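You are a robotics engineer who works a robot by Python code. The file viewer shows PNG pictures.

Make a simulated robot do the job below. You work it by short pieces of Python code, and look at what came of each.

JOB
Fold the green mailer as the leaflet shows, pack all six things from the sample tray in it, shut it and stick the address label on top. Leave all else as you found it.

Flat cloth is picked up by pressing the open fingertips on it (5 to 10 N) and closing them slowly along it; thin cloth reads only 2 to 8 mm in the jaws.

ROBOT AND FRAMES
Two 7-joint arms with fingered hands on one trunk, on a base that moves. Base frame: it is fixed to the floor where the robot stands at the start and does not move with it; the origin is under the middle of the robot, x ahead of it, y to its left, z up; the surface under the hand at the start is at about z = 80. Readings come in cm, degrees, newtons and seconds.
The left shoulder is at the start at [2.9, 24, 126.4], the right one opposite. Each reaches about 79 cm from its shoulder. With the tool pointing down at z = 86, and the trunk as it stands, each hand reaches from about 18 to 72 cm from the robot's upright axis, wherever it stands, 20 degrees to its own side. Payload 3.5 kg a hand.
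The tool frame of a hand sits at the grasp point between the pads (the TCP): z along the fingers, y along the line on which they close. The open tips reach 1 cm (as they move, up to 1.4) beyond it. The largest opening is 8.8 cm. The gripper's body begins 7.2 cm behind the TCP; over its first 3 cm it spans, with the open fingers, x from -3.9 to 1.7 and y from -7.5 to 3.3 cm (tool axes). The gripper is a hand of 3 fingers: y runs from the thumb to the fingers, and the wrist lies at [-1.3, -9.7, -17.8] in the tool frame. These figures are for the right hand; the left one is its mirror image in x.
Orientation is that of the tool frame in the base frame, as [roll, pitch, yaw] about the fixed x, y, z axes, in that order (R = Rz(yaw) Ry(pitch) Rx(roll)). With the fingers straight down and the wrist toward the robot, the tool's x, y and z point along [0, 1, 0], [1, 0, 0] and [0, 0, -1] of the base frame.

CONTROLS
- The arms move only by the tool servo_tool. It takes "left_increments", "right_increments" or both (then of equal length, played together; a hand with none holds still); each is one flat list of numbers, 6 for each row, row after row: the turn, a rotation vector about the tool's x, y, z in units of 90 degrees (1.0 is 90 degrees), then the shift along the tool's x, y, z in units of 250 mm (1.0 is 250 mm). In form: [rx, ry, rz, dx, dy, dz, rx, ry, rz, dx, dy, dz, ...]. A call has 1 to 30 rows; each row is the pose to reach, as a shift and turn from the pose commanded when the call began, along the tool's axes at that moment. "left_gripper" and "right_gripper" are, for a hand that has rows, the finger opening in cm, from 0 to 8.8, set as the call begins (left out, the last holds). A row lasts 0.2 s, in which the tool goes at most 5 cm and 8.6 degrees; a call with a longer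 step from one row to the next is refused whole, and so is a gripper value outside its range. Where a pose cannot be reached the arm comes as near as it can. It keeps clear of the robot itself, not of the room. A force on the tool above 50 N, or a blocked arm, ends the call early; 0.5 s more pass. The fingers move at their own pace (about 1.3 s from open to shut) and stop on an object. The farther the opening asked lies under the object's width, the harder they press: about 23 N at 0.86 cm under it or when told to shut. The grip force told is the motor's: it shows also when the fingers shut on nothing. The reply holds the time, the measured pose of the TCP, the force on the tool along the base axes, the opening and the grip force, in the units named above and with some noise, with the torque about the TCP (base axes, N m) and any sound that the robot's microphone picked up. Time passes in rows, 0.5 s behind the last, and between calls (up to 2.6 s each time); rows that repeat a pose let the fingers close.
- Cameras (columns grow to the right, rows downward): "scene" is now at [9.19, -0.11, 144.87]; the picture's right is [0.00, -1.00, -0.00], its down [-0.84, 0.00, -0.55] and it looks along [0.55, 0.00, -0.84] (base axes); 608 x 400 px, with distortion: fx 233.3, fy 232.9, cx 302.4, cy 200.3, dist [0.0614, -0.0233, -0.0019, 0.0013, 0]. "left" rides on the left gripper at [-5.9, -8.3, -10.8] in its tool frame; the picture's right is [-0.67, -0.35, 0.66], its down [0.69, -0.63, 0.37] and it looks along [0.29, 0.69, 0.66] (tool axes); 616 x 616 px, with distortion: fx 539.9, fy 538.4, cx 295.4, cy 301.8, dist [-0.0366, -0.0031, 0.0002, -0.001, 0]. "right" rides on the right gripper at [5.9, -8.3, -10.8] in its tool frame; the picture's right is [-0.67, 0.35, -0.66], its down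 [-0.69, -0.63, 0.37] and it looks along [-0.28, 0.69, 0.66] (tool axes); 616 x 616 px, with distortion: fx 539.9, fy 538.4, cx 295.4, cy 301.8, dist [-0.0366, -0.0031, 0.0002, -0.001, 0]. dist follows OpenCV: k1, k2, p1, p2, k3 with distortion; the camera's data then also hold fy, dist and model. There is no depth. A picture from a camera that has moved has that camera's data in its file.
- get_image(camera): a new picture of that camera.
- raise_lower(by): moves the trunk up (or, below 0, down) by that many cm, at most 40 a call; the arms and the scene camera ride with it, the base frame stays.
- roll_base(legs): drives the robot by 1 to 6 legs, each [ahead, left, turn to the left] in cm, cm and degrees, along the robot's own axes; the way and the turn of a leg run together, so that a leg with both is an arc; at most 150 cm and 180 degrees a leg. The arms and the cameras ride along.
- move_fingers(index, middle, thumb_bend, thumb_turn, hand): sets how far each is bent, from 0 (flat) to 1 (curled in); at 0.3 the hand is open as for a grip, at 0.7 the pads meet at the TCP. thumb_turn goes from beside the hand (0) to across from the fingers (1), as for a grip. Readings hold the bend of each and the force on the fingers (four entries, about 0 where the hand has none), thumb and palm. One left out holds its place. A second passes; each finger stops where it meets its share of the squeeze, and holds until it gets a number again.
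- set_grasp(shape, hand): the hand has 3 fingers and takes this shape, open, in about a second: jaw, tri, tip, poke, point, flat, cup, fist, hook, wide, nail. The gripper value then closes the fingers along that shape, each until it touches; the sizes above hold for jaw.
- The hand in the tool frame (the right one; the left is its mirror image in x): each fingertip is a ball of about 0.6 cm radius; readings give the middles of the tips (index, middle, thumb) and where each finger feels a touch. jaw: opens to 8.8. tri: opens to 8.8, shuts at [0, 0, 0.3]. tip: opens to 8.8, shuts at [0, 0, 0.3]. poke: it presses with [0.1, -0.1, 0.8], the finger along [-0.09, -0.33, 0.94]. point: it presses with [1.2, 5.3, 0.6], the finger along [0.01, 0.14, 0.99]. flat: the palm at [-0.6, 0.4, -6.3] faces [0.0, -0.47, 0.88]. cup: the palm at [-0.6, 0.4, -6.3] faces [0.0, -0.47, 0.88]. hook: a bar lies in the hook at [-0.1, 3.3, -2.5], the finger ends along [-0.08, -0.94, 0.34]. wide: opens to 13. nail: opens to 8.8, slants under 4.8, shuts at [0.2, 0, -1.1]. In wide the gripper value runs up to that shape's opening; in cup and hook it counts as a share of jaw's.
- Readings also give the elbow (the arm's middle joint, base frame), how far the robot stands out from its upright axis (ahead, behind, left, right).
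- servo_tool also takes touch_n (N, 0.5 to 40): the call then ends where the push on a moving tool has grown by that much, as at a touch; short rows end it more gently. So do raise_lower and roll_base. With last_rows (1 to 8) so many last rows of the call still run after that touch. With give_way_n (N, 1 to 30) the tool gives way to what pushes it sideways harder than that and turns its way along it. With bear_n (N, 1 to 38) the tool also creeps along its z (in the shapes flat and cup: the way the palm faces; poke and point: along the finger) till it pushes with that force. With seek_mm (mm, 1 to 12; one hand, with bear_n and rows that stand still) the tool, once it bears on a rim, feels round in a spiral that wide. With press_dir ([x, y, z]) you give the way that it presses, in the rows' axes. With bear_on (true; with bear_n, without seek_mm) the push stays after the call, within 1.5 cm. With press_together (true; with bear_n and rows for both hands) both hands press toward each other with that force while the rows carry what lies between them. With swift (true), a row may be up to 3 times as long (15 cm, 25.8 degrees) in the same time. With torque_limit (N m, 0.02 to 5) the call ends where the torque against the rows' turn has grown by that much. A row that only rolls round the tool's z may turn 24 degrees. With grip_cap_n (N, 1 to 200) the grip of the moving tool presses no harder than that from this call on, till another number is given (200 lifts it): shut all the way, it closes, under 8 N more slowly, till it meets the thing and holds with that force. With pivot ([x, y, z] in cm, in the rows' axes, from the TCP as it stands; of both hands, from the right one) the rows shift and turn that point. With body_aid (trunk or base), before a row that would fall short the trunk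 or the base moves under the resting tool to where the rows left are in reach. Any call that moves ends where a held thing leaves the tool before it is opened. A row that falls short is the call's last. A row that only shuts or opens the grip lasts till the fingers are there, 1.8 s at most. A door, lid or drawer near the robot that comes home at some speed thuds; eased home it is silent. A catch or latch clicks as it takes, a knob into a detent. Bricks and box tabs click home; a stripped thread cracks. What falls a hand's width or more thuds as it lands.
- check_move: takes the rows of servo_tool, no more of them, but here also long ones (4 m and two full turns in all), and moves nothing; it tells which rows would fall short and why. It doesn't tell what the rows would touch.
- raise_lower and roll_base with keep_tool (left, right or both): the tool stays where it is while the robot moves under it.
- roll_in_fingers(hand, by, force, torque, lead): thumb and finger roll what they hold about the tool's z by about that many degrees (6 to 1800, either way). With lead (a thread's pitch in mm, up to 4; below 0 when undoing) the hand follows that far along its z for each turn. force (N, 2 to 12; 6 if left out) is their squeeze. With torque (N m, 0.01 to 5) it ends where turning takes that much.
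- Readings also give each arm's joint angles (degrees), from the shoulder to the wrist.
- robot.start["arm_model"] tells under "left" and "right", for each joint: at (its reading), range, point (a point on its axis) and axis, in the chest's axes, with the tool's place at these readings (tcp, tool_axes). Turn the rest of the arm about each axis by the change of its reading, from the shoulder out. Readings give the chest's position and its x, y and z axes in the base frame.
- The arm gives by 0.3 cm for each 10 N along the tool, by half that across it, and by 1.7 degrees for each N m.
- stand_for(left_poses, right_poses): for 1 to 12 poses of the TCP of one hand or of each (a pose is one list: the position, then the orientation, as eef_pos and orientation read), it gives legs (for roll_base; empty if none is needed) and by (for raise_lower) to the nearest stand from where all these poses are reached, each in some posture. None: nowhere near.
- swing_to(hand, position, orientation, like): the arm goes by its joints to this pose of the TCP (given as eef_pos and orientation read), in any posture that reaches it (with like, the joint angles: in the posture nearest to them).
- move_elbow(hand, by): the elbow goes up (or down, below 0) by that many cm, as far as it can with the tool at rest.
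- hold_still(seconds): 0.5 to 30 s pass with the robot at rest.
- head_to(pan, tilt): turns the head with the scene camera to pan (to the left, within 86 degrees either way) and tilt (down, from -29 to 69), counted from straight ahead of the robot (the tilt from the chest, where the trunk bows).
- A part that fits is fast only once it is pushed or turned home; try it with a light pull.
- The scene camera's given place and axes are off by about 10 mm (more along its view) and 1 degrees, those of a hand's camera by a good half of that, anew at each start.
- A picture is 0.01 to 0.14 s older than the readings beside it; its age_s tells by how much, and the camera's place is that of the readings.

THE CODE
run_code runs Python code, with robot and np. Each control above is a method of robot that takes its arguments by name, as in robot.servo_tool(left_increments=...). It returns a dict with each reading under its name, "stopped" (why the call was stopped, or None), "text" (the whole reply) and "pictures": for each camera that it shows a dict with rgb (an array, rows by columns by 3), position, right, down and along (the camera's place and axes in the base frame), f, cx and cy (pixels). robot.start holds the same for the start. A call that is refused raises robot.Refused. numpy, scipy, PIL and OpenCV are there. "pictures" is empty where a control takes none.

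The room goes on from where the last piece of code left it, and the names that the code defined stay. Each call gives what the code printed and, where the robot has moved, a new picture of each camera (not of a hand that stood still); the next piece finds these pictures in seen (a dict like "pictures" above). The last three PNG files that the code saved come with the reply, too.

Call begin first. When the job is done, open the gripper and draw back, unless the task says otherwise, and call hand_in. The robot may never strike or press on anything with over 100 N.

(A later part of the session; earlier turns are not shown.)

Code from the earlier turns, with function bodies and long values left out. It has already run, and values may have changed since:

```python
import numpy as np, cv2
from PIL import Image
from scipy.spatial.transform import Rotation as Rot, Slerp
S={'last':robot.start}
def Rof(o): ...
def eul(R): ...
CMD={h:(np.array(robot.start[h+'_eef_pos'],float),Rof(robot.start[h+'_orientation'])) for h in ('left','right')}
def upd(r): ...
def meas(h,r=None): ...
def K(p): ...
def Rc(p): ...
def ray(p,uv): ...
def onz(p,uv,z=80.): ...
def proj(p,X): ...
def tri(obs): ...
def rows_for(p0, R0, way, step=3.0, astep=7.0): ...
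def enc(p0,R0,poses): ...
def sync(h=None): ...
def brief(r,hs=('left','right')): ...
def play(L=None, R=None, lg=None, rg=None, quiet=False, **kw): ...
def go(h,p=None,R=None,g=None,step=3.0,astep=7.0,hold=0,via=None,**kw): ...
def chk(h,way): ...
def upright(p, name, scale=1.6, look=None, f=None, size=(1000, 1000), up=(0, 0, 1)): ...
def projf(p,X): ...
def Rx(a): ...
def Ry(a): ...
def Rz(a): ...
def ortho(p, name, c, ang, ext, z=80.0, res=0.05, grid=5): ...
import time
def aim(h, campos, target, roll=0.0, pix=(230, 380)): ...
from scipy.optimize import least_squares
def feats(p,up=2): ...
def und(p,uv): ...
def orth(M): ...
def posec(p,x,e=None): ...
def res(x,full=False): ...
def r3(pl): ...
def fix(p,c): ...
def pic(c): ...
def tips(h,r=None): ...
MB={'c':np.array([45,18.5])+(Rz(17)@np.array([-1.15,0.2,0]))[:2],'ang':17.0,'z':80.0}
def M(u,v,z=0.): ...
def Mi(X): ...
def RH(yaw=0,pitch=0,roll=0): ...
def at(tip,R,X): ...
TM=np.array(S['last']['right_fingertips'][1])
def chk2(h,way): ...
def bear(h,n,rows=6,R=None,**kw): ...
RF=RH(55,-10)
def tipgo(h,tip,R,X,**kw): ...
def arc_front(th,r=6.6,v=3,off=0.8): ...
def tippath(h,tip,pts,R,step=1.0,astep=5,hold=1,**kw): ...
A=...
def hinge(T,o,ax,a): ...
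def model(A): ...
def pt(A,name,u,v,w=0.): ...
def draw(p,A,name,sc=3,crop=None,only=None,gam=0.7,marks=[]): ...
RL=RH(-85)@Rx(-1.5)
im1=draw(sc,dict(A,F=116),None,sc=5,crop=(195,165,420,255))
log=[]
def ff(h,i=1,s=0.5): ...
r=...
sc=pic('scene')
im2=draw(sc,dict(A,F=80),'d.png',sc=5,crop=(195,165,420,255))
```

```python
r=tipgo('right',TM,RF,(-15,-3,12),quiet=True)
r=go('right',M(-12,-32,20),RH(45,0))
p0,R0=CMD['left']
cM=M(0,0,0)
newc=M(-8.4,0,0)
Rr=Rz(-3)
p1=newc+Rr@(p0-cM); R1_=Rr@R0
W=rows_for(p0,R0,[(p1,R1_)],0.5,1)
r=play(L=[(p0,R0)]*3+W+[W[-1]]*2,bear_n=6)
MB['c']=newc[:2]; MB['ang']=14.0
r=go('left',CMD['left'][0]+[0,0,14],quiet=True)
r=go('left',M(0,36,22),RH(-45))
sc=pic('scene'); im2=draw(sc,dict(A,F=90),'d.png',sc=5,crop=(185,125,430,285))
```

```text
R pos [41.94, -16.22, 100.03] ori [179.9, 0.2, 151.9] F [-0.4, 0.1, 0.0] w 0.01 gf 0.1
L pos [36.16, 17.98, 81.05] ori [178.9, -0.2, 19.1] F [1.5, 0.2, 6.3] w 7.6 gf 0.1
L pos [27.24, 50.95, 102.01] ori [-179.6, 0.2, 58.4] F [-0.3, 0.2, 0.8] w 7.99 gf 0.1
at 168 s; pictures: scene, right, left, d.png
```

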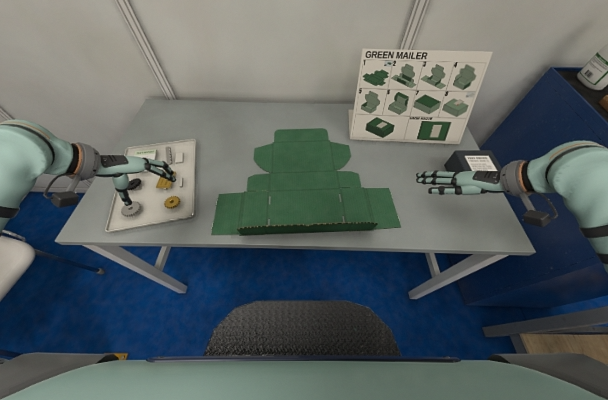

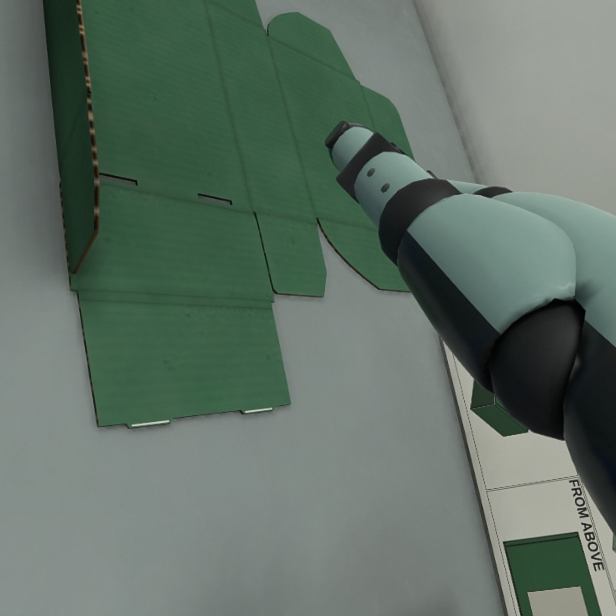

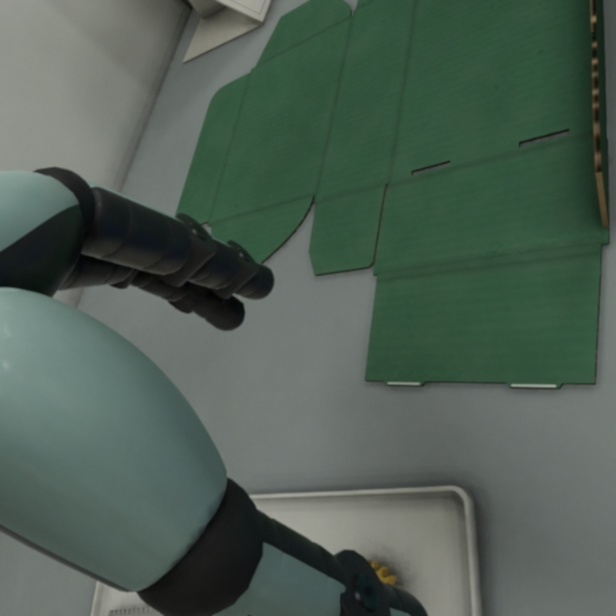

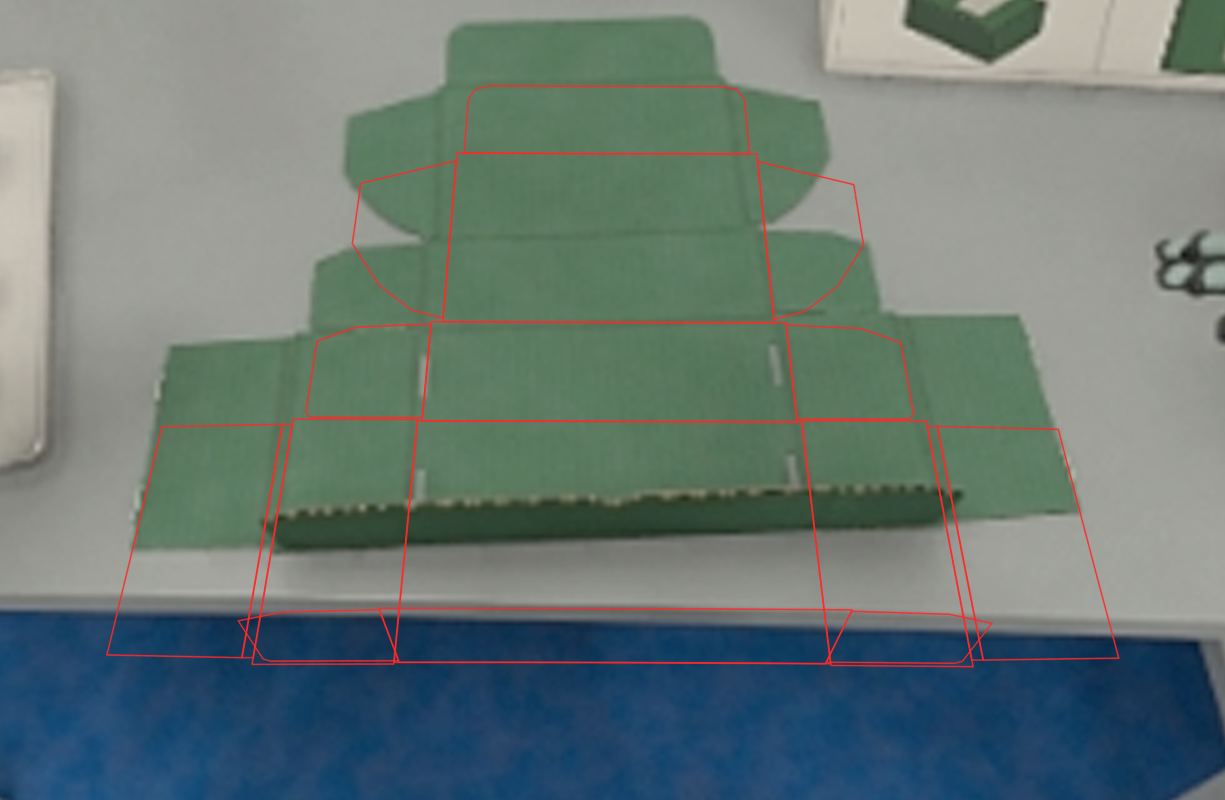

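```python
from scipy.optimize import minimize
from scipy.ndimage import map_coordinates, gaussian_filter
def prep(p):
    if 'g' in p: return p
    f=p['rgb'].astype(np.float32)+2
    r_,g_,b_=f[...,0],f[...,1],f[...,2]
    gr=np.log(g_)-np.log(b_)*0.6-np.log(r_)*0.4
    hue=np.log(b_/r_)
    G=np.clip((gr-0.12)/0.22,0,1)*(hue<0.55)*(np.log(g_/b_)>0.15)
    sat=(f.max(2)-f.min(2))/f.max(2)
    Bk=np.maximum(np.clip((0.22-gr)/0.12,0,1)*(f.mean(2)>55)*(np.abs(hue)<0.16),(np.log(b_/g_)>0.25)*1.0)
    p['g']=G;p['b']=Bk
    L=np.log(f+15)
    p['gx']=np.stack([gaussian_filter(L[...,i],1.0,order=(0,1)) for i in range(3)]);p['gy']=np.stack([gaussian_filter(L[...,i],1.0,order=(1,0)) for i in range(3)])
    return p
def world(A,pose):
    c=np.array([pose[0],pose[1],MB['z']]);R=Rz(pose[2]); out={}
    for k,(T,poly) in model(A).items():
        P=np.array([[a,b,0,1.] for a,b in poly])@T.T
        out[k]=c+P[:,:3]@R.T
    return out
def samples(Wd,n=1.0):
    X=[];D=[];Kk=[]
    for k,P in Wd.items():
        for i in range(len(P)):
            a,b=P[i],P[(i+1)%len(P)];L=np.linalg.norm(b-a);m=max(1,int(L/n))
            t=(np.arange(m)+0.5)/m
            X.append(a+(b-a)*t[:,None]);D.append(np.tile((b-a)/L,(m,1)));Kk+=[k]*m
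    return np.concatenate(X),np.concatenate(D),np.array(Kk)
def visible(Wd,X,c):
    vis=np.ones(len(X),bool)
    for k,P in Wd.items():
        e1=P[1]-P[0];e1/=np.linalg.norm(e1);n=np.cross(e1,P[-1]-P[0]);n/=np.linalg.norm(n);e2=np.cross(n,e1)
        d=c-X;den=d@n;den[np.abs(den)<1e-9]=1e-9;t=((P[0]-X)@n)/den
        H=X+d*t[:,None];q=np.c_[(H-P[0])@e1,(H-P[0])@e2];Q=np.c_[(P-P[0])@e1,(P-P[0])@e2]
        ins=np.ones(len(X),bool)
        for i in range(len(Q)):
            a,b=Q[i],Q[(i+1)%len(Q)];e=(b-a)/np.linalg.norm(b-a)
            ins&=(e[0]*(q[:,1]-a[1])-e[1]*(q[:,0]-a[0]))>0.05
        vis&=~(ins&(t*np.linalg.norm(d,axis=1)>0.3)&(t<1))
    return vis
def cost(A,pose,pics,we=1.0):
    Wd=world(A,pose);X,D,Kk=samples(Wd);tot=0
    for p in pics:
        prep(p);H,W=p['g'].shape;m=np.zeros((H*2,W*2),np.uint8)
        for k,P in Wd.items():
            PP=np.concatenate([np.linspace(P[i],P[(i+1)%len(P)],5)[:-1] for i in range(len(P))])
            uv=projf(p,PP)
            uv=uv[(uv[:,0]!=-100)]
            if len(uv)>2: cv2.fillPoly(m,[np.round(((uv+0.5)*2-0.5)*16).astype(np.int32)],255,cv2.LINE_8,4)
        m=cv2.resize(m,(W,H),interpolation=cv2.INTER_AREA)/255.
        dist=np.linalg.norm(np.array([pose[0],pose[1],84])-p['position']);px=p['f']/dist
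        tot+=(m*(p['b']-p['g'])).sum()/px**2*min(1,px/6)
        uv=projf(p,X);u2=projf(p,X+D*0.1);t=u2-uv;ln=np.linalg.norm(t,axis=1)+1e-9;t/=ln[:,None]
        ok=visible(Wd,X,p['position'])&(uv[:,0]>1)&(uv[:,0]<W-2)&(uv[:,1]>1)&(uv[:,1]<H-2)
        co=[uv[ok,1],uv[ok,0]]
        e=np.sqrt(sum((map_coordinates(p['gx'][i],co,order=1)*t[ok,1]-map_coordinates(p['gy'][i],co,order=1)*t[ok,0])**2 for i in range(3)))
        tot-=we*np.minimum(e,0.12).sum()*3*min(1,px/6)
    return tot
def fit(pics,keys,pose=True,rng_=12,prng=1.0,verbose=True):
    ps=[*MB['c'],MB['ang']];best=cost(A,ps,pics)
    for sc_ in (1,0.5,0.25,0.1):
        if pose:
            for i,s in ((0,prng),(1,prng),(2,prng*2)):
                b0=ps[i]
                for d in np.linspace(-s,s,9)*sc_:
                    q=list(ps);q[i]=b0+d;c=cost(A,q,pics)
                    if c<best:best=c;ps=q
        for k in keys:
            b0=A[k]
            for d in np.linspace(-rng_,rng_,13)*sc_:
                c=cost(dict(A,**{k:b0+d}),ps,pics)
                if c<best:best=c;A[k]=b0+d
    MB['c']=np.array(ps[:2]);MB['ang']=ps[2]
    if verbose: print('pose',np.round(ps,2),{k:round(float(A[k]),1) for k in keys},round(best,1))
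def show(pics,name='d.png',h=620):
    ims=[]
    for p in pics:
        if p['f']<300:
            X,_,_=samples(world(A,[*MB['c'],MB['ang']]));uv=projf(p,X);lo=np.maximum(uv.min(0)-8,0);hi=uv.max(0)+8
            s=h/(hi[1]-lo[1]); s=min(s,900/(hi[0]-lo[0]))
            im=drawv(p,s,(lo[0],lo[1],hi[0],hi[1]))
        else: im=drawv(p,h/616.)
        o=np.zeros((h,im.shape[1],3),np.uint8);o[:min(h,im.shape[0])]=im[:h];ims.append(o)
    Image.fromarray(np.hstack(ims)).save(name)
def drawv(p,s,crop=None):
    im=draw(p,None,None,sc=s)
    Wd=world(A,[*MB['c'],MB['ang']]);X,D,Kk=samples(Wd,0.5);ok=visible(Wd,X,p['position'])
    a=(projf(p,X-D*0.1)+.5)*s-.5;b=(projf(p,X+D*0.1)+.5)*s-.5
    for i in np.where(ok)[0]:
        if a[i,0]>-50 and b[i,0]>-50: cv2.line(im,tuple(np.round(a[i]*16).astype(int)),tuple(np.round(b[i]*16).astype(int)),(255,40,40),1,cv2.LINE_AA,4)
    if crop: im=im[int(crop[1]*s):int(crop[3]*s),int(crop[0]*s):int(crop[2]*s)]
    return im
def P3(cs=('scene','left','right')): return [pic(c) for c in cs]
MB['c']=cM[:2].copy();MB['ang']=17.;A['F']=88
PP=P3();t0=time.time();fit(PP,['F']);print(time.time()-t0,cM);show(PP,h=520)
```

```text
pose [43.5  18.22 16.7 ] {'F': 80.0} -2748.9
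6.653086423873901 [43.94 18.38 80.  ]
at 170 s; pictures: d.png
```

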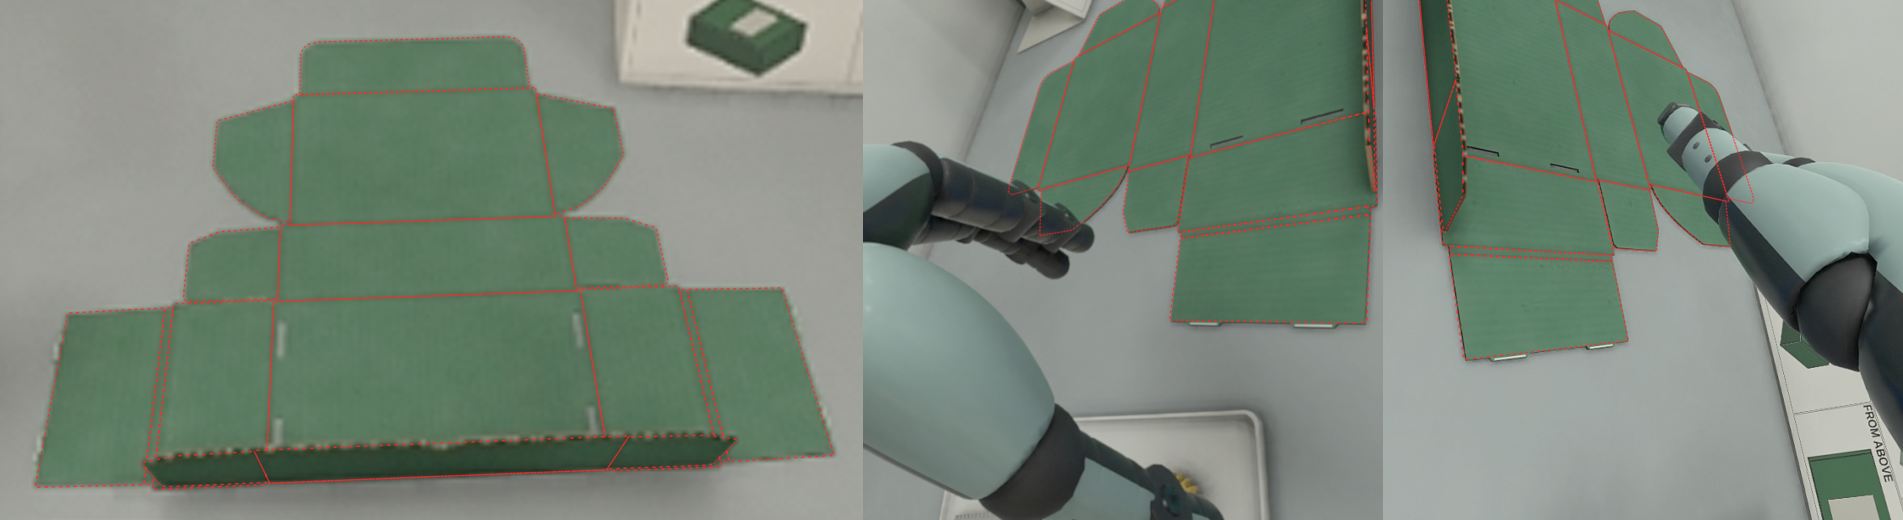

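```python
upd(robot.hold_still(seconds=25))
PP=P3();fit(PP,['F'],pose=False)
r=upd(robot.set_grasp(shape='flat',hand='left'))
r=upd(robot.set_grasp(shape='jaw',hand='right'))
print(r['left_fingertips'],r['right_fingertips'])
```

```text
pose [43.5  18.22 16.7 ] {'F': 80.0} -2749.5
[[-0.97, 8.08, -2.09], [0.83, 8.89, -1.61], [-3.38, 4.84, -3.86]] [[0.44, 5.01, 0.25], [-0.87, 5.19, 0.27], [0.89, -4.34, 0.35]]
at 201 s; pictures: scene, right, left
```

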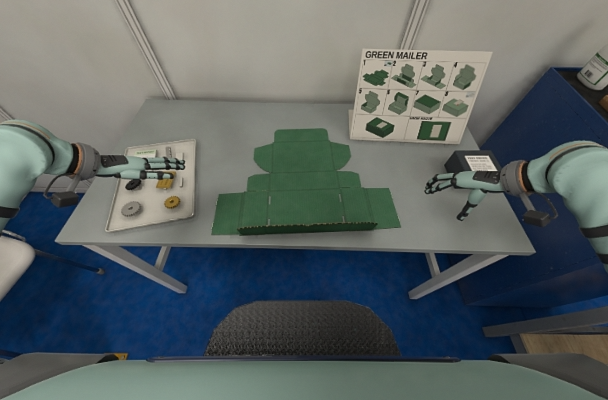

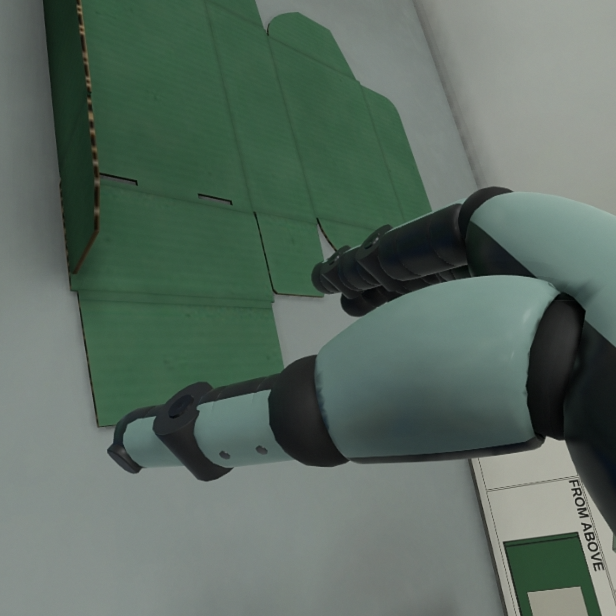

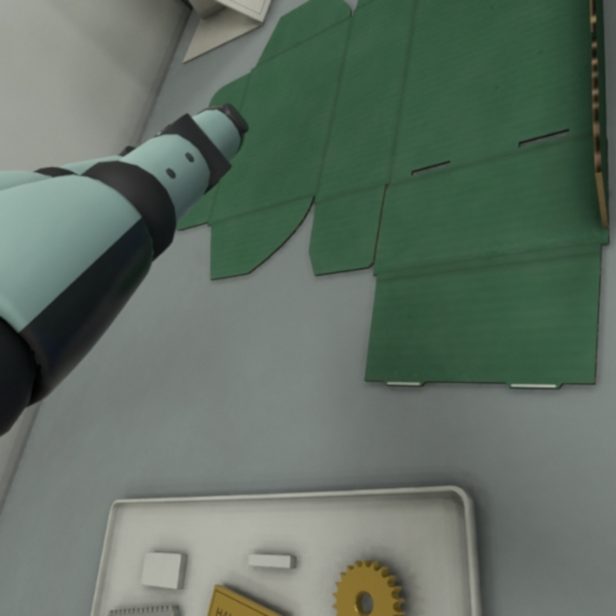

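```python
MB0=dict(MB)
MB['c']=M(-8.0,0,0)[:2];MB['ang']=14.0
def Rlid(th,tilt=25):
    t=np.radians(th); y=np.array([np.sin(t),0,-np.cos(t)]);z=np.array([0,-1.,0]);x=np.cross(y,z)
    return Rz(MB['ang'])@np.array([x,y,z]).T@Rx(tilt)
def arc_back(th,r=10.5,v=10.3,off=0.8):
    t=np.radians(th); return (8.2+r*np.cos(t)+off*np.sin(t), v, 0.2+r*np.sin(t)-off*np.cos(t))
TJ=np.array([0.2,4.97,0.25])
for tilt in (25,10):
    way=[(at(TJ,Rlid(90,tilt),M(10,25,15)),Rlid(90,tilt)),(at(TJ,Rlid(15,tilt),M(18.5,25,5)),Rlid(15,tilt)),(at(TJ,Rlid(0,tilt),M(18.5,22,3)),Rlid(0,tilt)),(at(TJ,Rlid(0,tilt),M(18.5,10.3,3)),Rlid(0,tilt))]+[(at(TJ,Rlid(t,tilt),M(*arc_back(t))),Rlid(t,tilt)) for t in (20,50,90,125)]
    chk2('left',way)
chk2('right',[(M(-9,-3,14),RH(0,8)),(M(-9,-3,5),RH(0,8)),(M(-9,-3,17),RH(0,0)),(M(2,1,14),RH(85)),(M(2,1,1),RH(85))])
MB.update(MB0)
print(S['last']['left_joint angles'])
```

```text
left hand would fall short: row 2, 3, 4, 5, 6 (row 2: the arm is stretched; short by 9.8 cm and 60.0 degrees; another posture of the arm reaches the last pose; with body_aid the robot looks for a place from which the rows are in reach)
left hand would fall short: row 2, 3, 4, 5 (row 2: the arm is stretched; short by 3.4 cm and 20.0 degrees; another posture of the arm reaches the last pose; with body_aid the robot looks for a place from which the rows are in reach)
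every row is in reach
[7.6, 60.9, 2.7, 113.4, 105.9, -88.5, 3.0]
at 201 s; pictures: scene
```

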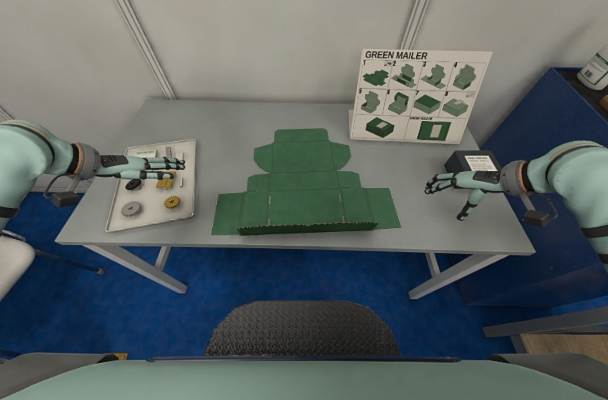

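```python
AM=robot.start['arm_model']
def fk(h,q,pts=False):
    m=AM[h];T=np.eye(4);P=[]
    for i in range(7):
        P.append((T@np.r_[m['point'][i],1])[:3])
        ax=np.array(m['axis'][i]);ax=ax/np.linalg.norm(ax)
        T=hinge(T,m['point'][i],ax,q[i]-m['at'][i])
    p=(T@np.r_[m['tcp'],1])[:3];R=T[:3,:3]@orth(np.array(m['tool_axes']).T)
    return (p,R,np.array(P)) if pts else (p,R)
def chest(r=None,d=(0,0,0),yaw=0):
    r=r or S['last']; Rm=orth(np.array(r['chest axes']).T); hd=r['robot x, y, heading'][2]
    return np.array(r['chest position'])+Rz(hd)@np.array(d,float),Rz(yaw)@Rm
def ik(h,p,R,q0=None,ch=None,w=0.002):
    c,C=ch or chest(); pl=C.T@(np.array(p)-c);Rl=C.T@R
    q0=np.array(S['last'][h+'_joint angles'] if q0 is None else q0,float)
    lo,hi=np.array(AM[h]['range']).T; lo=lo+2;hi=hi-2
    def f(q):
        a,B=fk(h,q); return np.r_[a-pl,np.degrees(Rot.from_matrix(B.T@Rl).as_rotvec())*0.3,(q-q0)*w]
    s=least_squares(f,np.clip(q0,lo+.1,hi-.1),bounds=(lo,hi),max_nfev=40)
    e=f(s.x); P=fk(h,s.x,True)[2]@C.T+c
    return s.x,np.linalg.norm(e[:3]),np.linalg.norm(e[3:6])/0.3,P
def ikpath(h,way,ch=None,q0=None,pr=True):
    q=q0;p,R=CMD[h];worst=0
    for w_ in way:
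        for pp,RR in rows_for(p,R,[w_],10,25): q,ep,er,P=ik(h,pp,RR,q,ch)
        p,R=w_;worst=max(worst,ep+er*0.3)
        if pr: print(np.round(q).astype(int),'err %.1f %.0f'%(ep,er),'elb',np.round(Mi(P[3])),'w5',np.round(Mi(P[5])),'w6',np.round(Mi(P[6])))
    return worst
for h in ('left','right'):
    c,C=chest();a,B=fk(h,S['last'][h+'_joint angles']);print(C@a+c,meas(h)[0],eul(C@B),eul(meas(h)[1]))
MB['c']=M(-8.0,0,0)[:2];MB['ang']=14.0
tilt=15
way=[(at(TJ,Rlid(90,tilt),M(10,25,15)),Rlid(90,tilt)),(at(TJ,Rlid(15,tilt),M(18.5,25,5)),Rlid(15,tilt)),(at(TJ,Rlid(10,tilt),M(18.5,10.3,3)),Rlid(10,tilt))]+[(at(TJ,Rlid(t,tilt),M(*arc_back(t))),Rlid(t,tilt)) for t in (20,50,90,125)]
for d in [(0,0,0),(0,0,-10),(6,0,-10)]:
    print(d);ikpath('left',way,chest(d=d))
MB.update(MB0)
```

```text
[ 27.05  51.   102.06] [ 27.26  50.94 102.01] [-179.68    0.11   58.52] [-179.6    0.2   58.6]
[ 41.86 -16.06 100.11] [ 42.02 -16.15  99.99] [179.94   0.37 151.92] [180.    0.2 151.9]
(0, 0, 0)
[ 18  32  -3  60 153 -92  15] err 0.0 0 elb [-26.  41.  22.] w5 [ 1. 46. 14.] w6 [ 3. 41. 14.]
[ 51  29 -30  11 150 -97  75] err 2.2 9 elb [-12.  35.  31.] w5 [11. 45. 17.] w6 [12. 40. 14.]
[ 54  17 -44  11 155 -83  76] err 1.6 6 elb [-11.  28.  30.] w5 [13. 31. 14.] w6 [13. 26. 12.]
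[ 53  17 -43  11 157 -82  64] err 1.2 5 elb [-11.  28.  30.] w5 [12. 31. 13.] w6 [13. 26. 11.]
[ 35  28 -36  49 149 -66  40] err 0.0 0 elb [-18.  36.  25.] w5 [ 8. 32. 13.] w6 [ 9. 26. 12.]
[ 17  23 -20  67 147 -67  -1] err 0.0 0 elb [-27.  36.  20.] w5 [-0. 32. 10.] w6 [ 2. 26. 10.]
[ 13  14 -10  55 156 -92 -37] err 0.0 0 elb [-29.  32.  18.] w5 [-4. 32.  3.] w6 [-3. 26.  4.]
(0, 0, -10)
[ 15  41  -3  81 152 -80  26] err 0.0 0 elb [-28.  45.  15.] w5 [ 1. 46. 14.] w6 [ 3. 41. 14.]
[  58   33  -32   11  159 -111   88] err 0.3 1 elb [-10.  36.  25.] w5 [14. 46. 14.] w6 [15. 41. 12.]
[ 53  26 -37  34 149 -87  95] err 0.0 0 elb [-11.  33.  21.] w5 [16. 32. 12.] w6 [16. 26. 10.]
[ 47  28 -35  44 144 -80  86] err 0.0 0 elb [-13.  35.  20.] w5 [14. 32. 12.] w6 [15. 26. 10.]
[ 31  33 -25  74 132 -64  65] err 0.0 0 elb [-20.  39.  15.] w5 [ 8. 32. 13.] w6 [ 9. 26. 12.]
[ 13  24 -10  89 129 -65  24] err 0.0 0 elb [-29.  37.  10.] w5 [-0. 32. 10.] w6 [ 2. 26. 10.]
[  6  12  -1  84 140 -85 -16] err 0.0 0 elb [-33.  32.   7.] w5 [-4. 32.  3.] w6 [-3. 26.  4.]
(6, 0, -10)
[  3  43   0  94 152 -76  26] err 0.0 0 elb [-28.  46.  14.] w5 [ 1. 46. 14.] w6 [ 3. 41. 14.]
[ 38  48 -34  54 160 -93  93] err 0.0 0 elb [-13.  45.  22.] w5 [15. 46. 14.] w6 [16. 41. 12.]
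[ 40  38 -41  65 145 -72  99] err 0.0 0 elb [-11.  40.  19.] w5 [16. 32. 12.] w6 [16. 26. 10.]
[ 36  38 -38  70 140 -67  90] err 0.0 0 elb [-12.  41.  18.] w5 [14. 32. 12.] w6 [15. 26. 10.]
[ 22  39 -27  90 128 -56  67] err 0.0 0 elb [-19.  43.  15.] w5 [ 8. 32. 13.] w6 [ 9. 26. 12.]
[  3  27 -12 102 128 -60  24] err 0.0 0 elb [-28.  39.   9.] w5 [-0. 32. 10.] w6 [ 2. 26. 10.]
[ -5  14  -4  96 141 -82 -17] err 0.0 0 elb [-33.  33.   7.] w5 [-4. 32.  3.] w6 [-3. 26.  4.]
at 201 s; pictures: none, as the robot has not moved
```

```python
r=upd(robot.set_grasp(shape='jaw',hand='left'))
p,R=CMD['left'];p2,R2=CMD['right']
r=play(L=rows_for(p,R,[(p+[0,0,10],R)]),R=rows_for(p2,R2,[(p2+[0,0,10],R2)]),lg=6,rg=4,quiet=True)
r=upd(robot.raise_lower(by=-10)); print(r['stopped'],r['chest position'],r['chest axes'])
r=upd(robot.roll_base(legs=[[2,0,0]])); print(r['stopped'],r['robot x, y, heading'],r['stands out']); sync()
r=go('right',M(-10,-3.2,14),RH(0,-10))
PP=P3(('scene','right'));fit(PP,['F']);show(PP,h=520)
```

```text
None [-1.96, 7.99, 116.19] [[0.9616, 0.2431, -0.1276], [-0.2451, 0.9695, 0.0], [0.1237, 0.0313, 0.9918]]
None [-0.8, 8.16, 14.1] [45.5, 26.0, 60.6, 60.6]
R pos [39.08, -0.82, 97.05] ori [174.9, 1.1, 128.0] F [-0.5, -0.6, 0.1] w 4.02 gf 0.0
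  >> right hand out of reach, approached as far as the arm can: row 6 (row 6: joint 1, 4 at its end (1 is at the shoulder); short by 2.0 cm and 3.0 degrees)
pose [43.5  18.25 16.7 ] {'F': 80.0} -1558.2
at 210 s; pictures: scene, right, left, d.png
```

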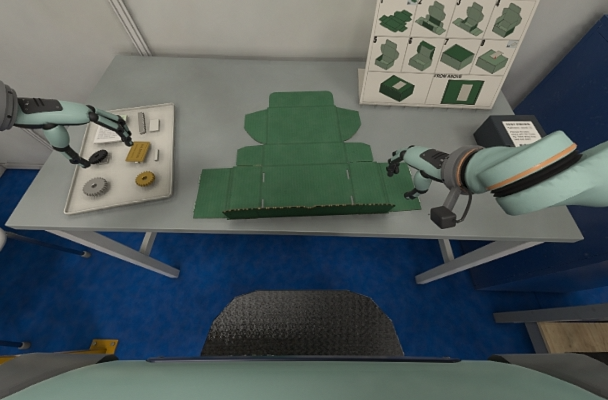

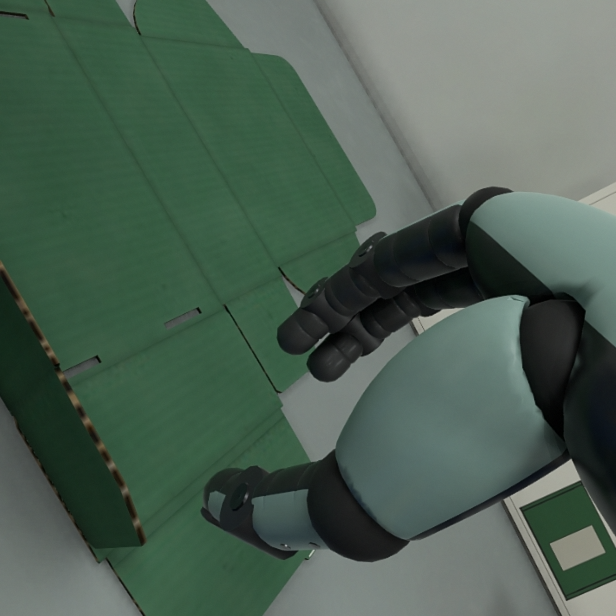

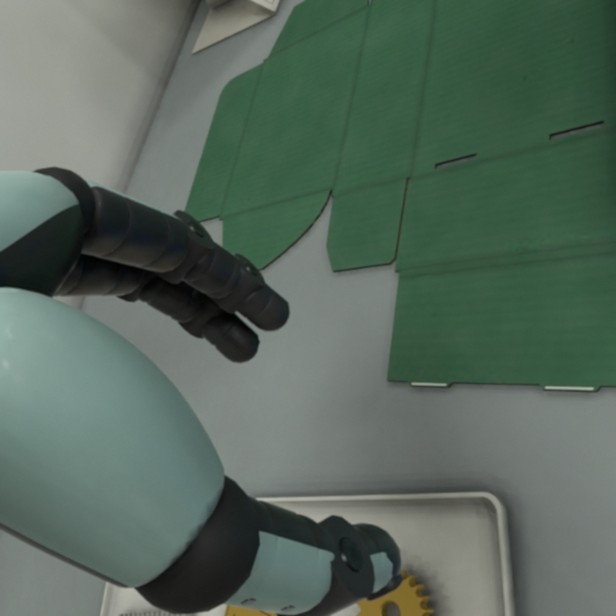

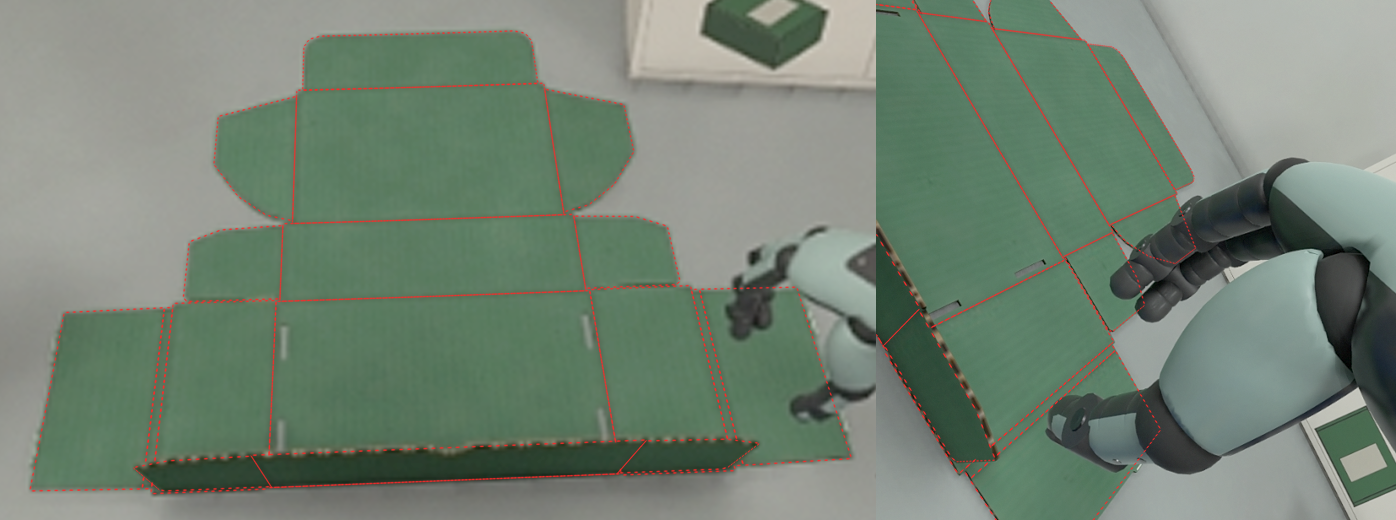

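```python
sync()
def chest2(dx=0,dy=0,yaw=0,dz=0,r=None):
    r=r or S['last']; c,C=chest(r); x,y,hd=r['robot x, y, heading']; o=np.array([x,y,0])
    return o+Rz(hd)@np.array([dx,dy,dz])+Rz(yaw)@(c-o),Rz(yaw)@C
MB0=dict(MB)
wayR0=[(M(-10,-3.2,13),RH(0,-8)),(M(-9,-3.2,5),RH(0,-8))]
MB['c']=M(-8.0,0,0)[:2];MB['ang']=14.0
wayR=wayR0+[(M(-9,-3,6),RH(0,-8)),(M(-8,-3,15),RH(0,0)),(M(2,1,14),RH(85)),(M(2,1,1),RH(85))]
tilt=15
wayL=[(at(TJ,Rlid(70,tilt),M(10,25,15)),Rlid(70,tilt)),(at(TJ,Rlid(10,tilt),M(18.5,24,4)),Rlid(10,tilt)),(at(TJ,Rlid(10,tilt),M(18.5,10.3,3)),Rlid(10,tilt))]+[(at(TJ,Rlid(min(t,75),tilt),M(*arc_back(t))),Rlid(min(t,75),tilt)) for t in (20,50,90,125)]
for a in [(0,0,0,0),(0,0,-15,0),(-3,0,-15,0),(-3,0,-25,0),(-3,-5,-20,0),(-2,0,-20,6),(-6,0,-25,0)]:
    ch=chest2(*a); print(a,round(ikpath('left',wayL,ch,pr=False),1),round(ikpath('right',wayR,ch,pr=False),1))
MB.update(MB0)
```

```text
(0, 0, 0, 0) 0.0 20.3
(0, 0, -15, 0) 0.0 29.4
(-3, 0, -15, 0) 0.0 31.1
(-3, 0, -25, 0) 0.0 37.1
(-3, -5, -20, 0) 0.0 37.6
(-2, 0, -20, 6) 0.0 36.9
(-6, 0, -25, 0) 0.0 39.1
at 210 s; pictures: none, as the robot has not moved
```

```python
print(S['last']['right_joint angles'],Mi(chest()[0]))
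MB['c']=M(-8.0,0,0)[:2];MB['ang']=14.0
ikpath('right',wayR,chest2(0,0,0,0))
ikpath('right',wayR,chest2(-3,0,-15,0))
MB.update(MB0)
```

```text
[-67.5, 130.1, 64.4, 143.7, 53.6, -53.5, 97.0] [-44.59   3.27  36.35]
[-64 145  64 142  51 -55 130] err 7.1 19 elb [-14. -41.  49.] w5 [-11. -17.  33.] w6 [ -8. -15.  29.]
[-64 145  51 141  32 -46 137] err 11.7 21 elb [-14. -41.  48.] w5 [-11. -20.  29.] w6 [ -8. -18.  25.]
[-64 145  52 142  42 -41 130] err 10.6 28 elb [-14. -41.  48.] w5 [-11. -20.  30.] w6 [ -9. -18.  25.]
[-64 145  72 142  78 -57 120] err 6.5 21 elb [-14. -41.  49.] w5 [-11. -15.  36.] w6 [ -9. -14.  32.]
[-64 145  64 127 112 -12 -17] err 8.7 13 elb [-14. -41.  49.] w5 [ -4. -18.  34.] w6 [ -3. -14.  31.]
[-64 145  49 130  61  -1  19] err 16.8 12 elb [-14. -41.  48.] w5 [ -5. -22.  29.] w6 [ -4. -18.  25.]
[-64 145  67 139  40 -39 120] err 13.8 22 elb [-29. -45.  49.] w5 [-18. -23.  35.] w6 [-14. -21.  31.]
[-64 145  57 138  26 -33 126] err 18.6 22 elb [-29. -46.  49.] w5 [-18. -26.  31.] w6 [-14. -23.  28.]
[-64 145  57 142  31 -34 125] err 15.5 26 elb [-29. -46.  49.] w5 [-20. -25.  31.] w6 [-17. -22.  27.]
[-64 145  72 142  60 -42 114] err 11.1 23 elb [-29. -45.  49.] w5 [-19. -22.  36.] w6 [-16. -19.  32.]
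[-64 145  69 129 128  -9 -42] err 17.6 23 elb [-29. -45.  49.] w5 [-13. -25.  36.] w6 [-11. -21.  33.]
[-64 145  57 132 139  -1 -66] err 24.8 21 elb [-29. -46.  49.] w5 [-15. -27.  31.] w6 [-13. -23.  28.]
at 210 s; pictures: none, as the robot has not moved
```

```python
QN={'right':[15,30,7,125,72,-123,58],'left':[15,30,7,125,72,-123,58]}
def ikp(h,way,ch=None,q0=None,pr=True):
    q=QN[h] if q0 is None else q0;p,R=way[0];worst=0
    for w_ in way:
        for pp,RR in rows_for(p,R,[w_],10,25): q,ep,er,P=ik(h,pp,RR,q,ch)
        p,R=w_;worst=max(worst,ep+er*0.3)
        if pr: print(np.round(q).astype(int),'err %.1f %.0f'%(ep,er),'elb',np.round(Mi(P[3])),'w5',np.round(Mi(P[5])),'w6',np.round(Mi(P[6])))
    return worst
MB['c']=M(-8.0,0,0)[:2];MB['ang']=14.0
for a in [(0,0,0,0),(0,0,-15,0),(-3,0,-15,0),(-3,0,-25,0),(-2,0,-20,6),(-6,0,-25,0)]:
    ch=chest2(*a); print(a,round(ikpath('left',wayL,ch,pr=False),1),round(ikp('right',wayR,ch,pr=False),1))
ikp('right',wayR,chest2(-3,0,-15,0))
MB.update(MB0)
```

```text
(0, 0, 0, 0) 0.0 0.9
(0, 0, -15, 0) 0.0 0.0
(-3, 0, -15, 0) 0.0 0.0
(-3, 0, -25, 0) 0.0 0.0
(-2, 0, -20, 6) 0.0 0.0
(-6, 0, -25, 0) 0.0 0.0
[  32   -4  -43  123   35 -131   79] err 0.0 0 elb [-27. -21.   9.] w5 [-14.  -5.  29.] w6 [-10.  -5.  25.]
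[  31    7  -52  115   27 -110   80] err 0.0 0 elb [-28. -26.   9.] w5 [-13.  -5.  21.] w6 [-9. -5. 17.]
[  19    5  -58  128   20 -122   84] err 0.0 0 elb [-34. -24.   7.] w5 [-21.  -4.  22.] w6 [-17.  -4.  18.]
[  18  -21  -43  129   33 -153   77] err 0.0 0 elb [-33. -12.   9.] w5 [-18.  -4.  33.] w6 [-14.  -4.  28.]
[  49  -14  -14   90   92 -140    7] err 0.0 0 elb [-20. -17.  15.] w5 [ 2. -9. 32.] w6 [ 3. -5. 27.]
[  38  -13  -18   80   71 -114  -23] err 0.0 0 elb [-24. -17.  12.] w5 [ 2. -9. 19.] w6 [ 3. -5. 14.]
at 210 s; pictures: none, as the robot has not moved
```

```python
r=go('right',M(6,-24,24),RH(30,0))
r=upd(robot.roll_base(legs=[[-2.5,0,-15]])); print(r['stopped'],r['robot x, y, heading']); sync()
def swing(h,p,R,q0=None):
    q,ep,er,P=ik(h,p,R,QN[h] if q0 is None else q0)
    print('swing q',np.round(q),round(ep,1),round(er,1),'elb',np.round(Mi(P[3])))
    r=upd(robot.swing_to(hand=h,position=[float(a) for a in p],orientation=[float(a) for a in eul(R)],like=[float(a) for a in q]))
    CMD[h]=(np.array(p,float),R) if not r['stopped'] else meas(h)
    brief(r,[h]);print(r[h+'_joint angles']);return r
r=swing('right',M(-2,-10,20),RH(0,0))
print(r['left_joint angles'])
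```

```text
R pos [56.07, -2.94, 103.93] ori [179.9, -0.4, 136.7] F [-0.3, 0.1, -0.5] w 4.02 gf 0.1
None [-3.65, 8.19, -0.6]
swing q [  51.   -4.  -19.  110.   64. -149.   81.] 0.0 0.0 elb [-27. -21.  15.]
R pos [44.58, 7.96, 100.05] ori [-179.9, 0.0, 106.5] F [-0.2, 0.4, 0.2] w 4.02 gf 0.0
[64.0, 20.9, -38.8, 111.1, 80.6, -132.2, 99.1]
[0.5, 93.5, 12.8, 119.7, 125.0, -68.5, 1.8]
at 218 s; pictures: scene, right, left
```

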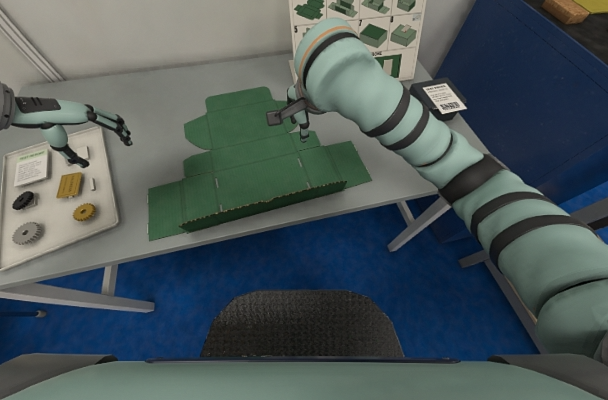

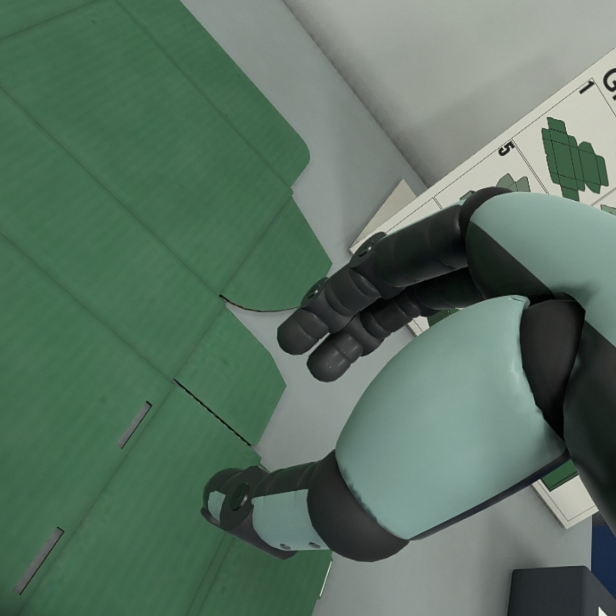

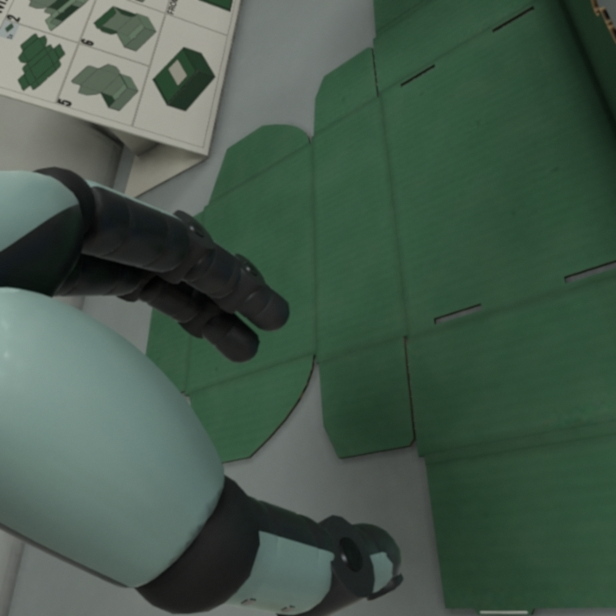

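```python
RP=RH(0,-9)
r=go('right',M(-10.3,-3.2,13),RP)
r=go('right',M(-9.05,-3.2,5),RP,step=1,touch_n=4)
r=go('right',g=0,hold=2,grip_cap_n=12)
print(r['right_finger forces'],Mi(tips('right')),r['right_joint angles'])
```

```text
R pos [34.59, 12.39, 92.95] ori [171.0, 0.1, 107.0] F [-0.6, -0.1, -1.4] w 4.02 gf 0.0
R pos [35.83, 12.44, 85.01] ori [171.1, 0.2, 106.9] F [0.0, 0.9, -0.6] w 4.02 gf 0.0
R pos [35.83, 12.44, 85.01] ori [171.1, 0.1, 107.0] F [0.6, -1.1, 0.0] w 0.01 gf 12.3
[9.0, 2.7, 0.1, 0.0, 11.6, 0.0] [[-8.47 -2.73  4.75]
 [-8.38 -4.28  4.91]
 [-9.49 -3.37  4.63]] [51.2, 20.7, -68.6, 118.0, 41.5, -112.1, 107.8]
at 226 s; pictures: scene, right
```

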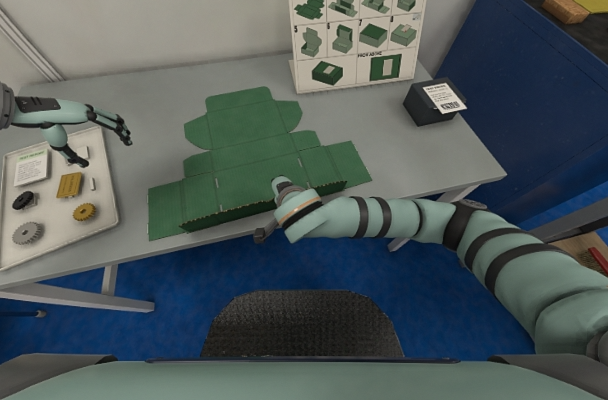

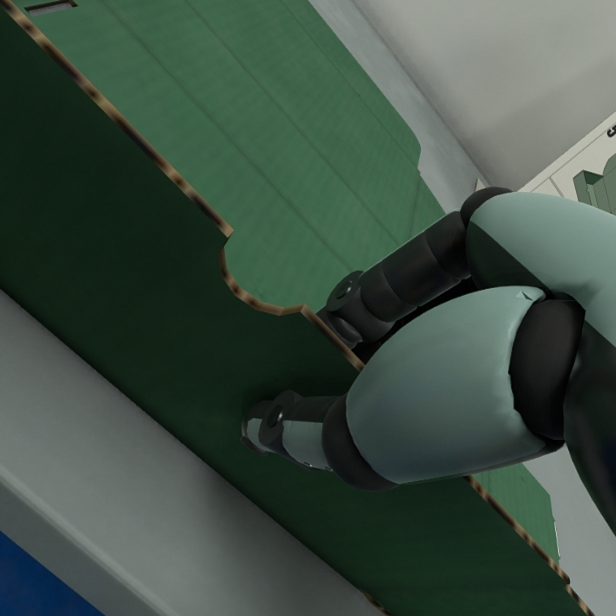

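```python
r=go('right',CMD['right'][0]+[0,0,2],step=0.7)
MB['c']=M(-7.9,0,0)[:2];MB['ang']=14.0
r=go('right',M(-9.05,-3.2,7),RH(0,-9),step=0.8,astep=1)
r=go('right',M(-8.2,-3.2,14),RH(0,-4),step=0.8,astep=1)
r=swing('left',at(TJ,Rlid(70,15),M(12,32,16)),Rlid(70,15),[10,40,0,90,150,-80,26])
PP=P3(('scene','left'));
Image.fromarray(draw(PP[0],None,None,sc=4,crop=(130,70,400,280))).save('d.png')
```

```text
R pos [35.84, 12.6, 87.1] ori [171.1, 0.1, 107.0] F [0.2, 0.3, -0.6] w 0.01 gf 12.6
R pos [27.82, 10.82, 86.88] ori [171.0, 0.1, 103.9] F [-0.1, 0.3, -0.9] w 0.01 gf 12.1
R pos [28.72, 10.94, 93.84] ori [176.0, -0.1, 104.1] F [-0.2, -0.6, 0.1] w 0.01 gf 11.4
swing q [ -7.  54.  23.  86. 162. -87.  49.] 0.0 0.0 elb [-26.  49.  19.]
L pos [35.2, 50.34, 97.77] ori [-75.2, 69.8, -166.2] F [0.2, 0.9, 0.3] w 5.91 gf 0.0
[-7.7, 54.3, 22.5, 86.2, 162.7, -87.2, 48.5]
at 234 s; pictures: scene, right, left, d.png
```

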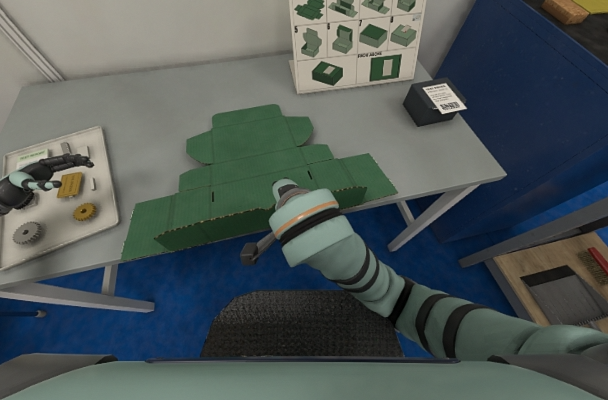

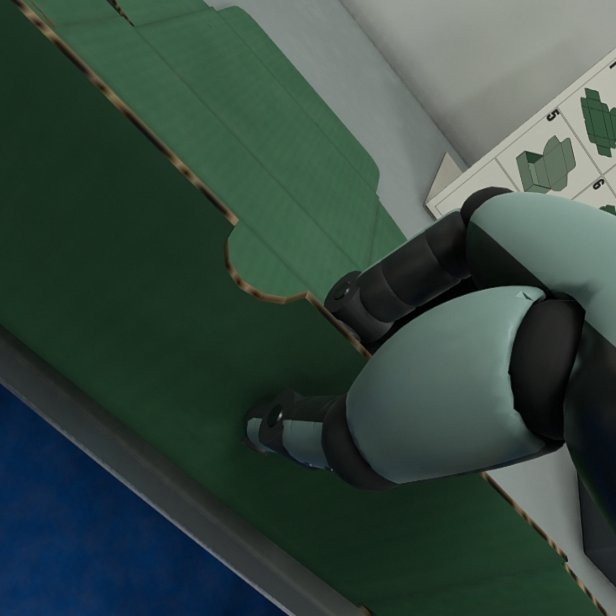

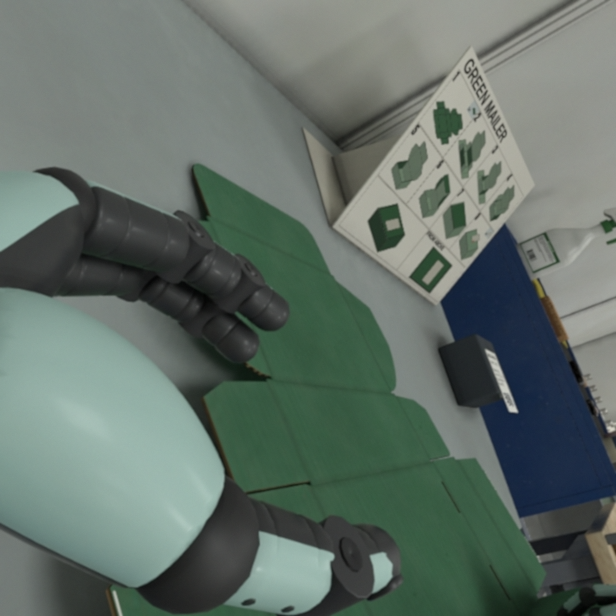

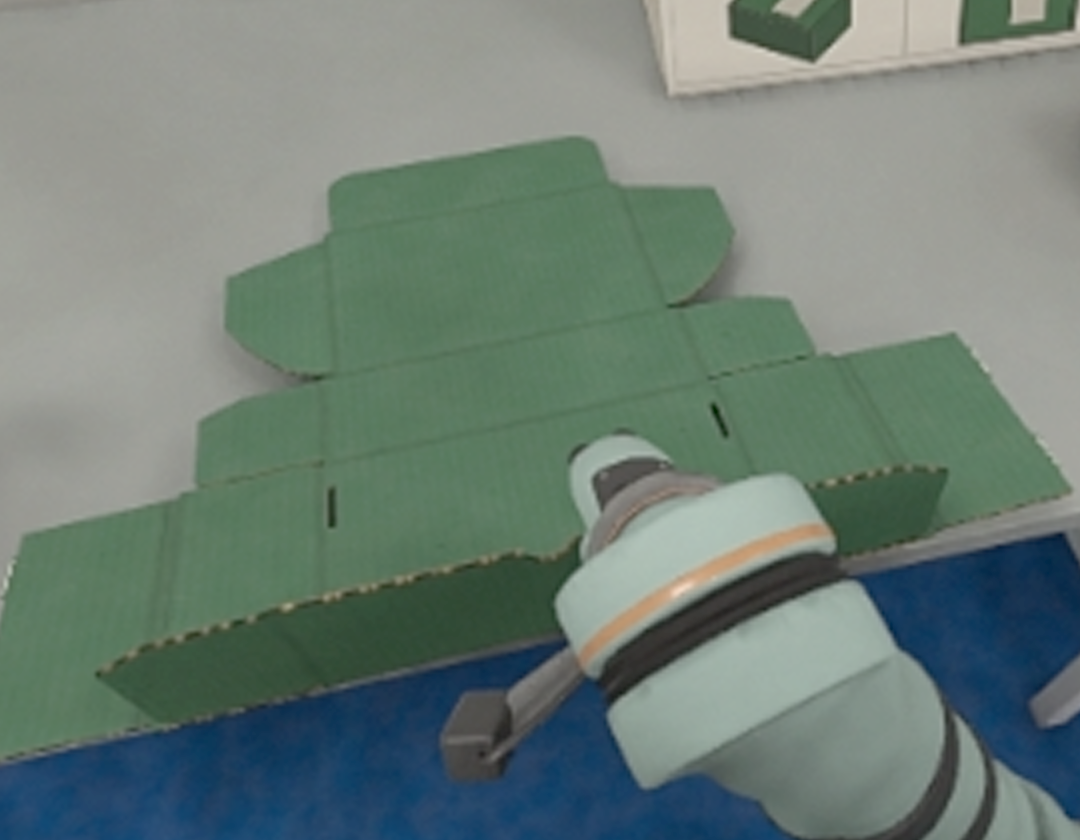

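```python
sc,lp=PP
for n,a,b in [('lid hinge L',(322,378),(270,378)),('ear corner',(200,423),(205,398)),('back hinge L',(325,463),(310,483)),('lid hinge R',(668,307),(394,392)),('tuck hinge L',(330,235),(209,218))]:
    X,e=tri([(sc,(130+a[0]/4-.375,70+a[1]/4-.375)),(lp,b)]);print(n,Mi(X),e)
```

```text
lid hinge L [14.93 12.61  4.14] [array([-0.1, -0.6]), array([-0.8,  1.9])]
ear corner [13.01 20.27  4.3 ] [array([-0. , -0.5]), array([-0.9,  2.2])]
back hinge L [ 7.23 12.61  5.34] [array([ 0. , -0.4]), array([-0.5,  1.3])]
lid hinge R [ 15.28 -11.16   4.11] [array([-0. , -0.5]), array([-0.5,  1.1])]
tuck hinge L [30.71 11.68  1.31] [array([-0. , -0.1]), array([-0.1,  0.3])]
at 234 s; pictures: none, as the robot has not moved
```

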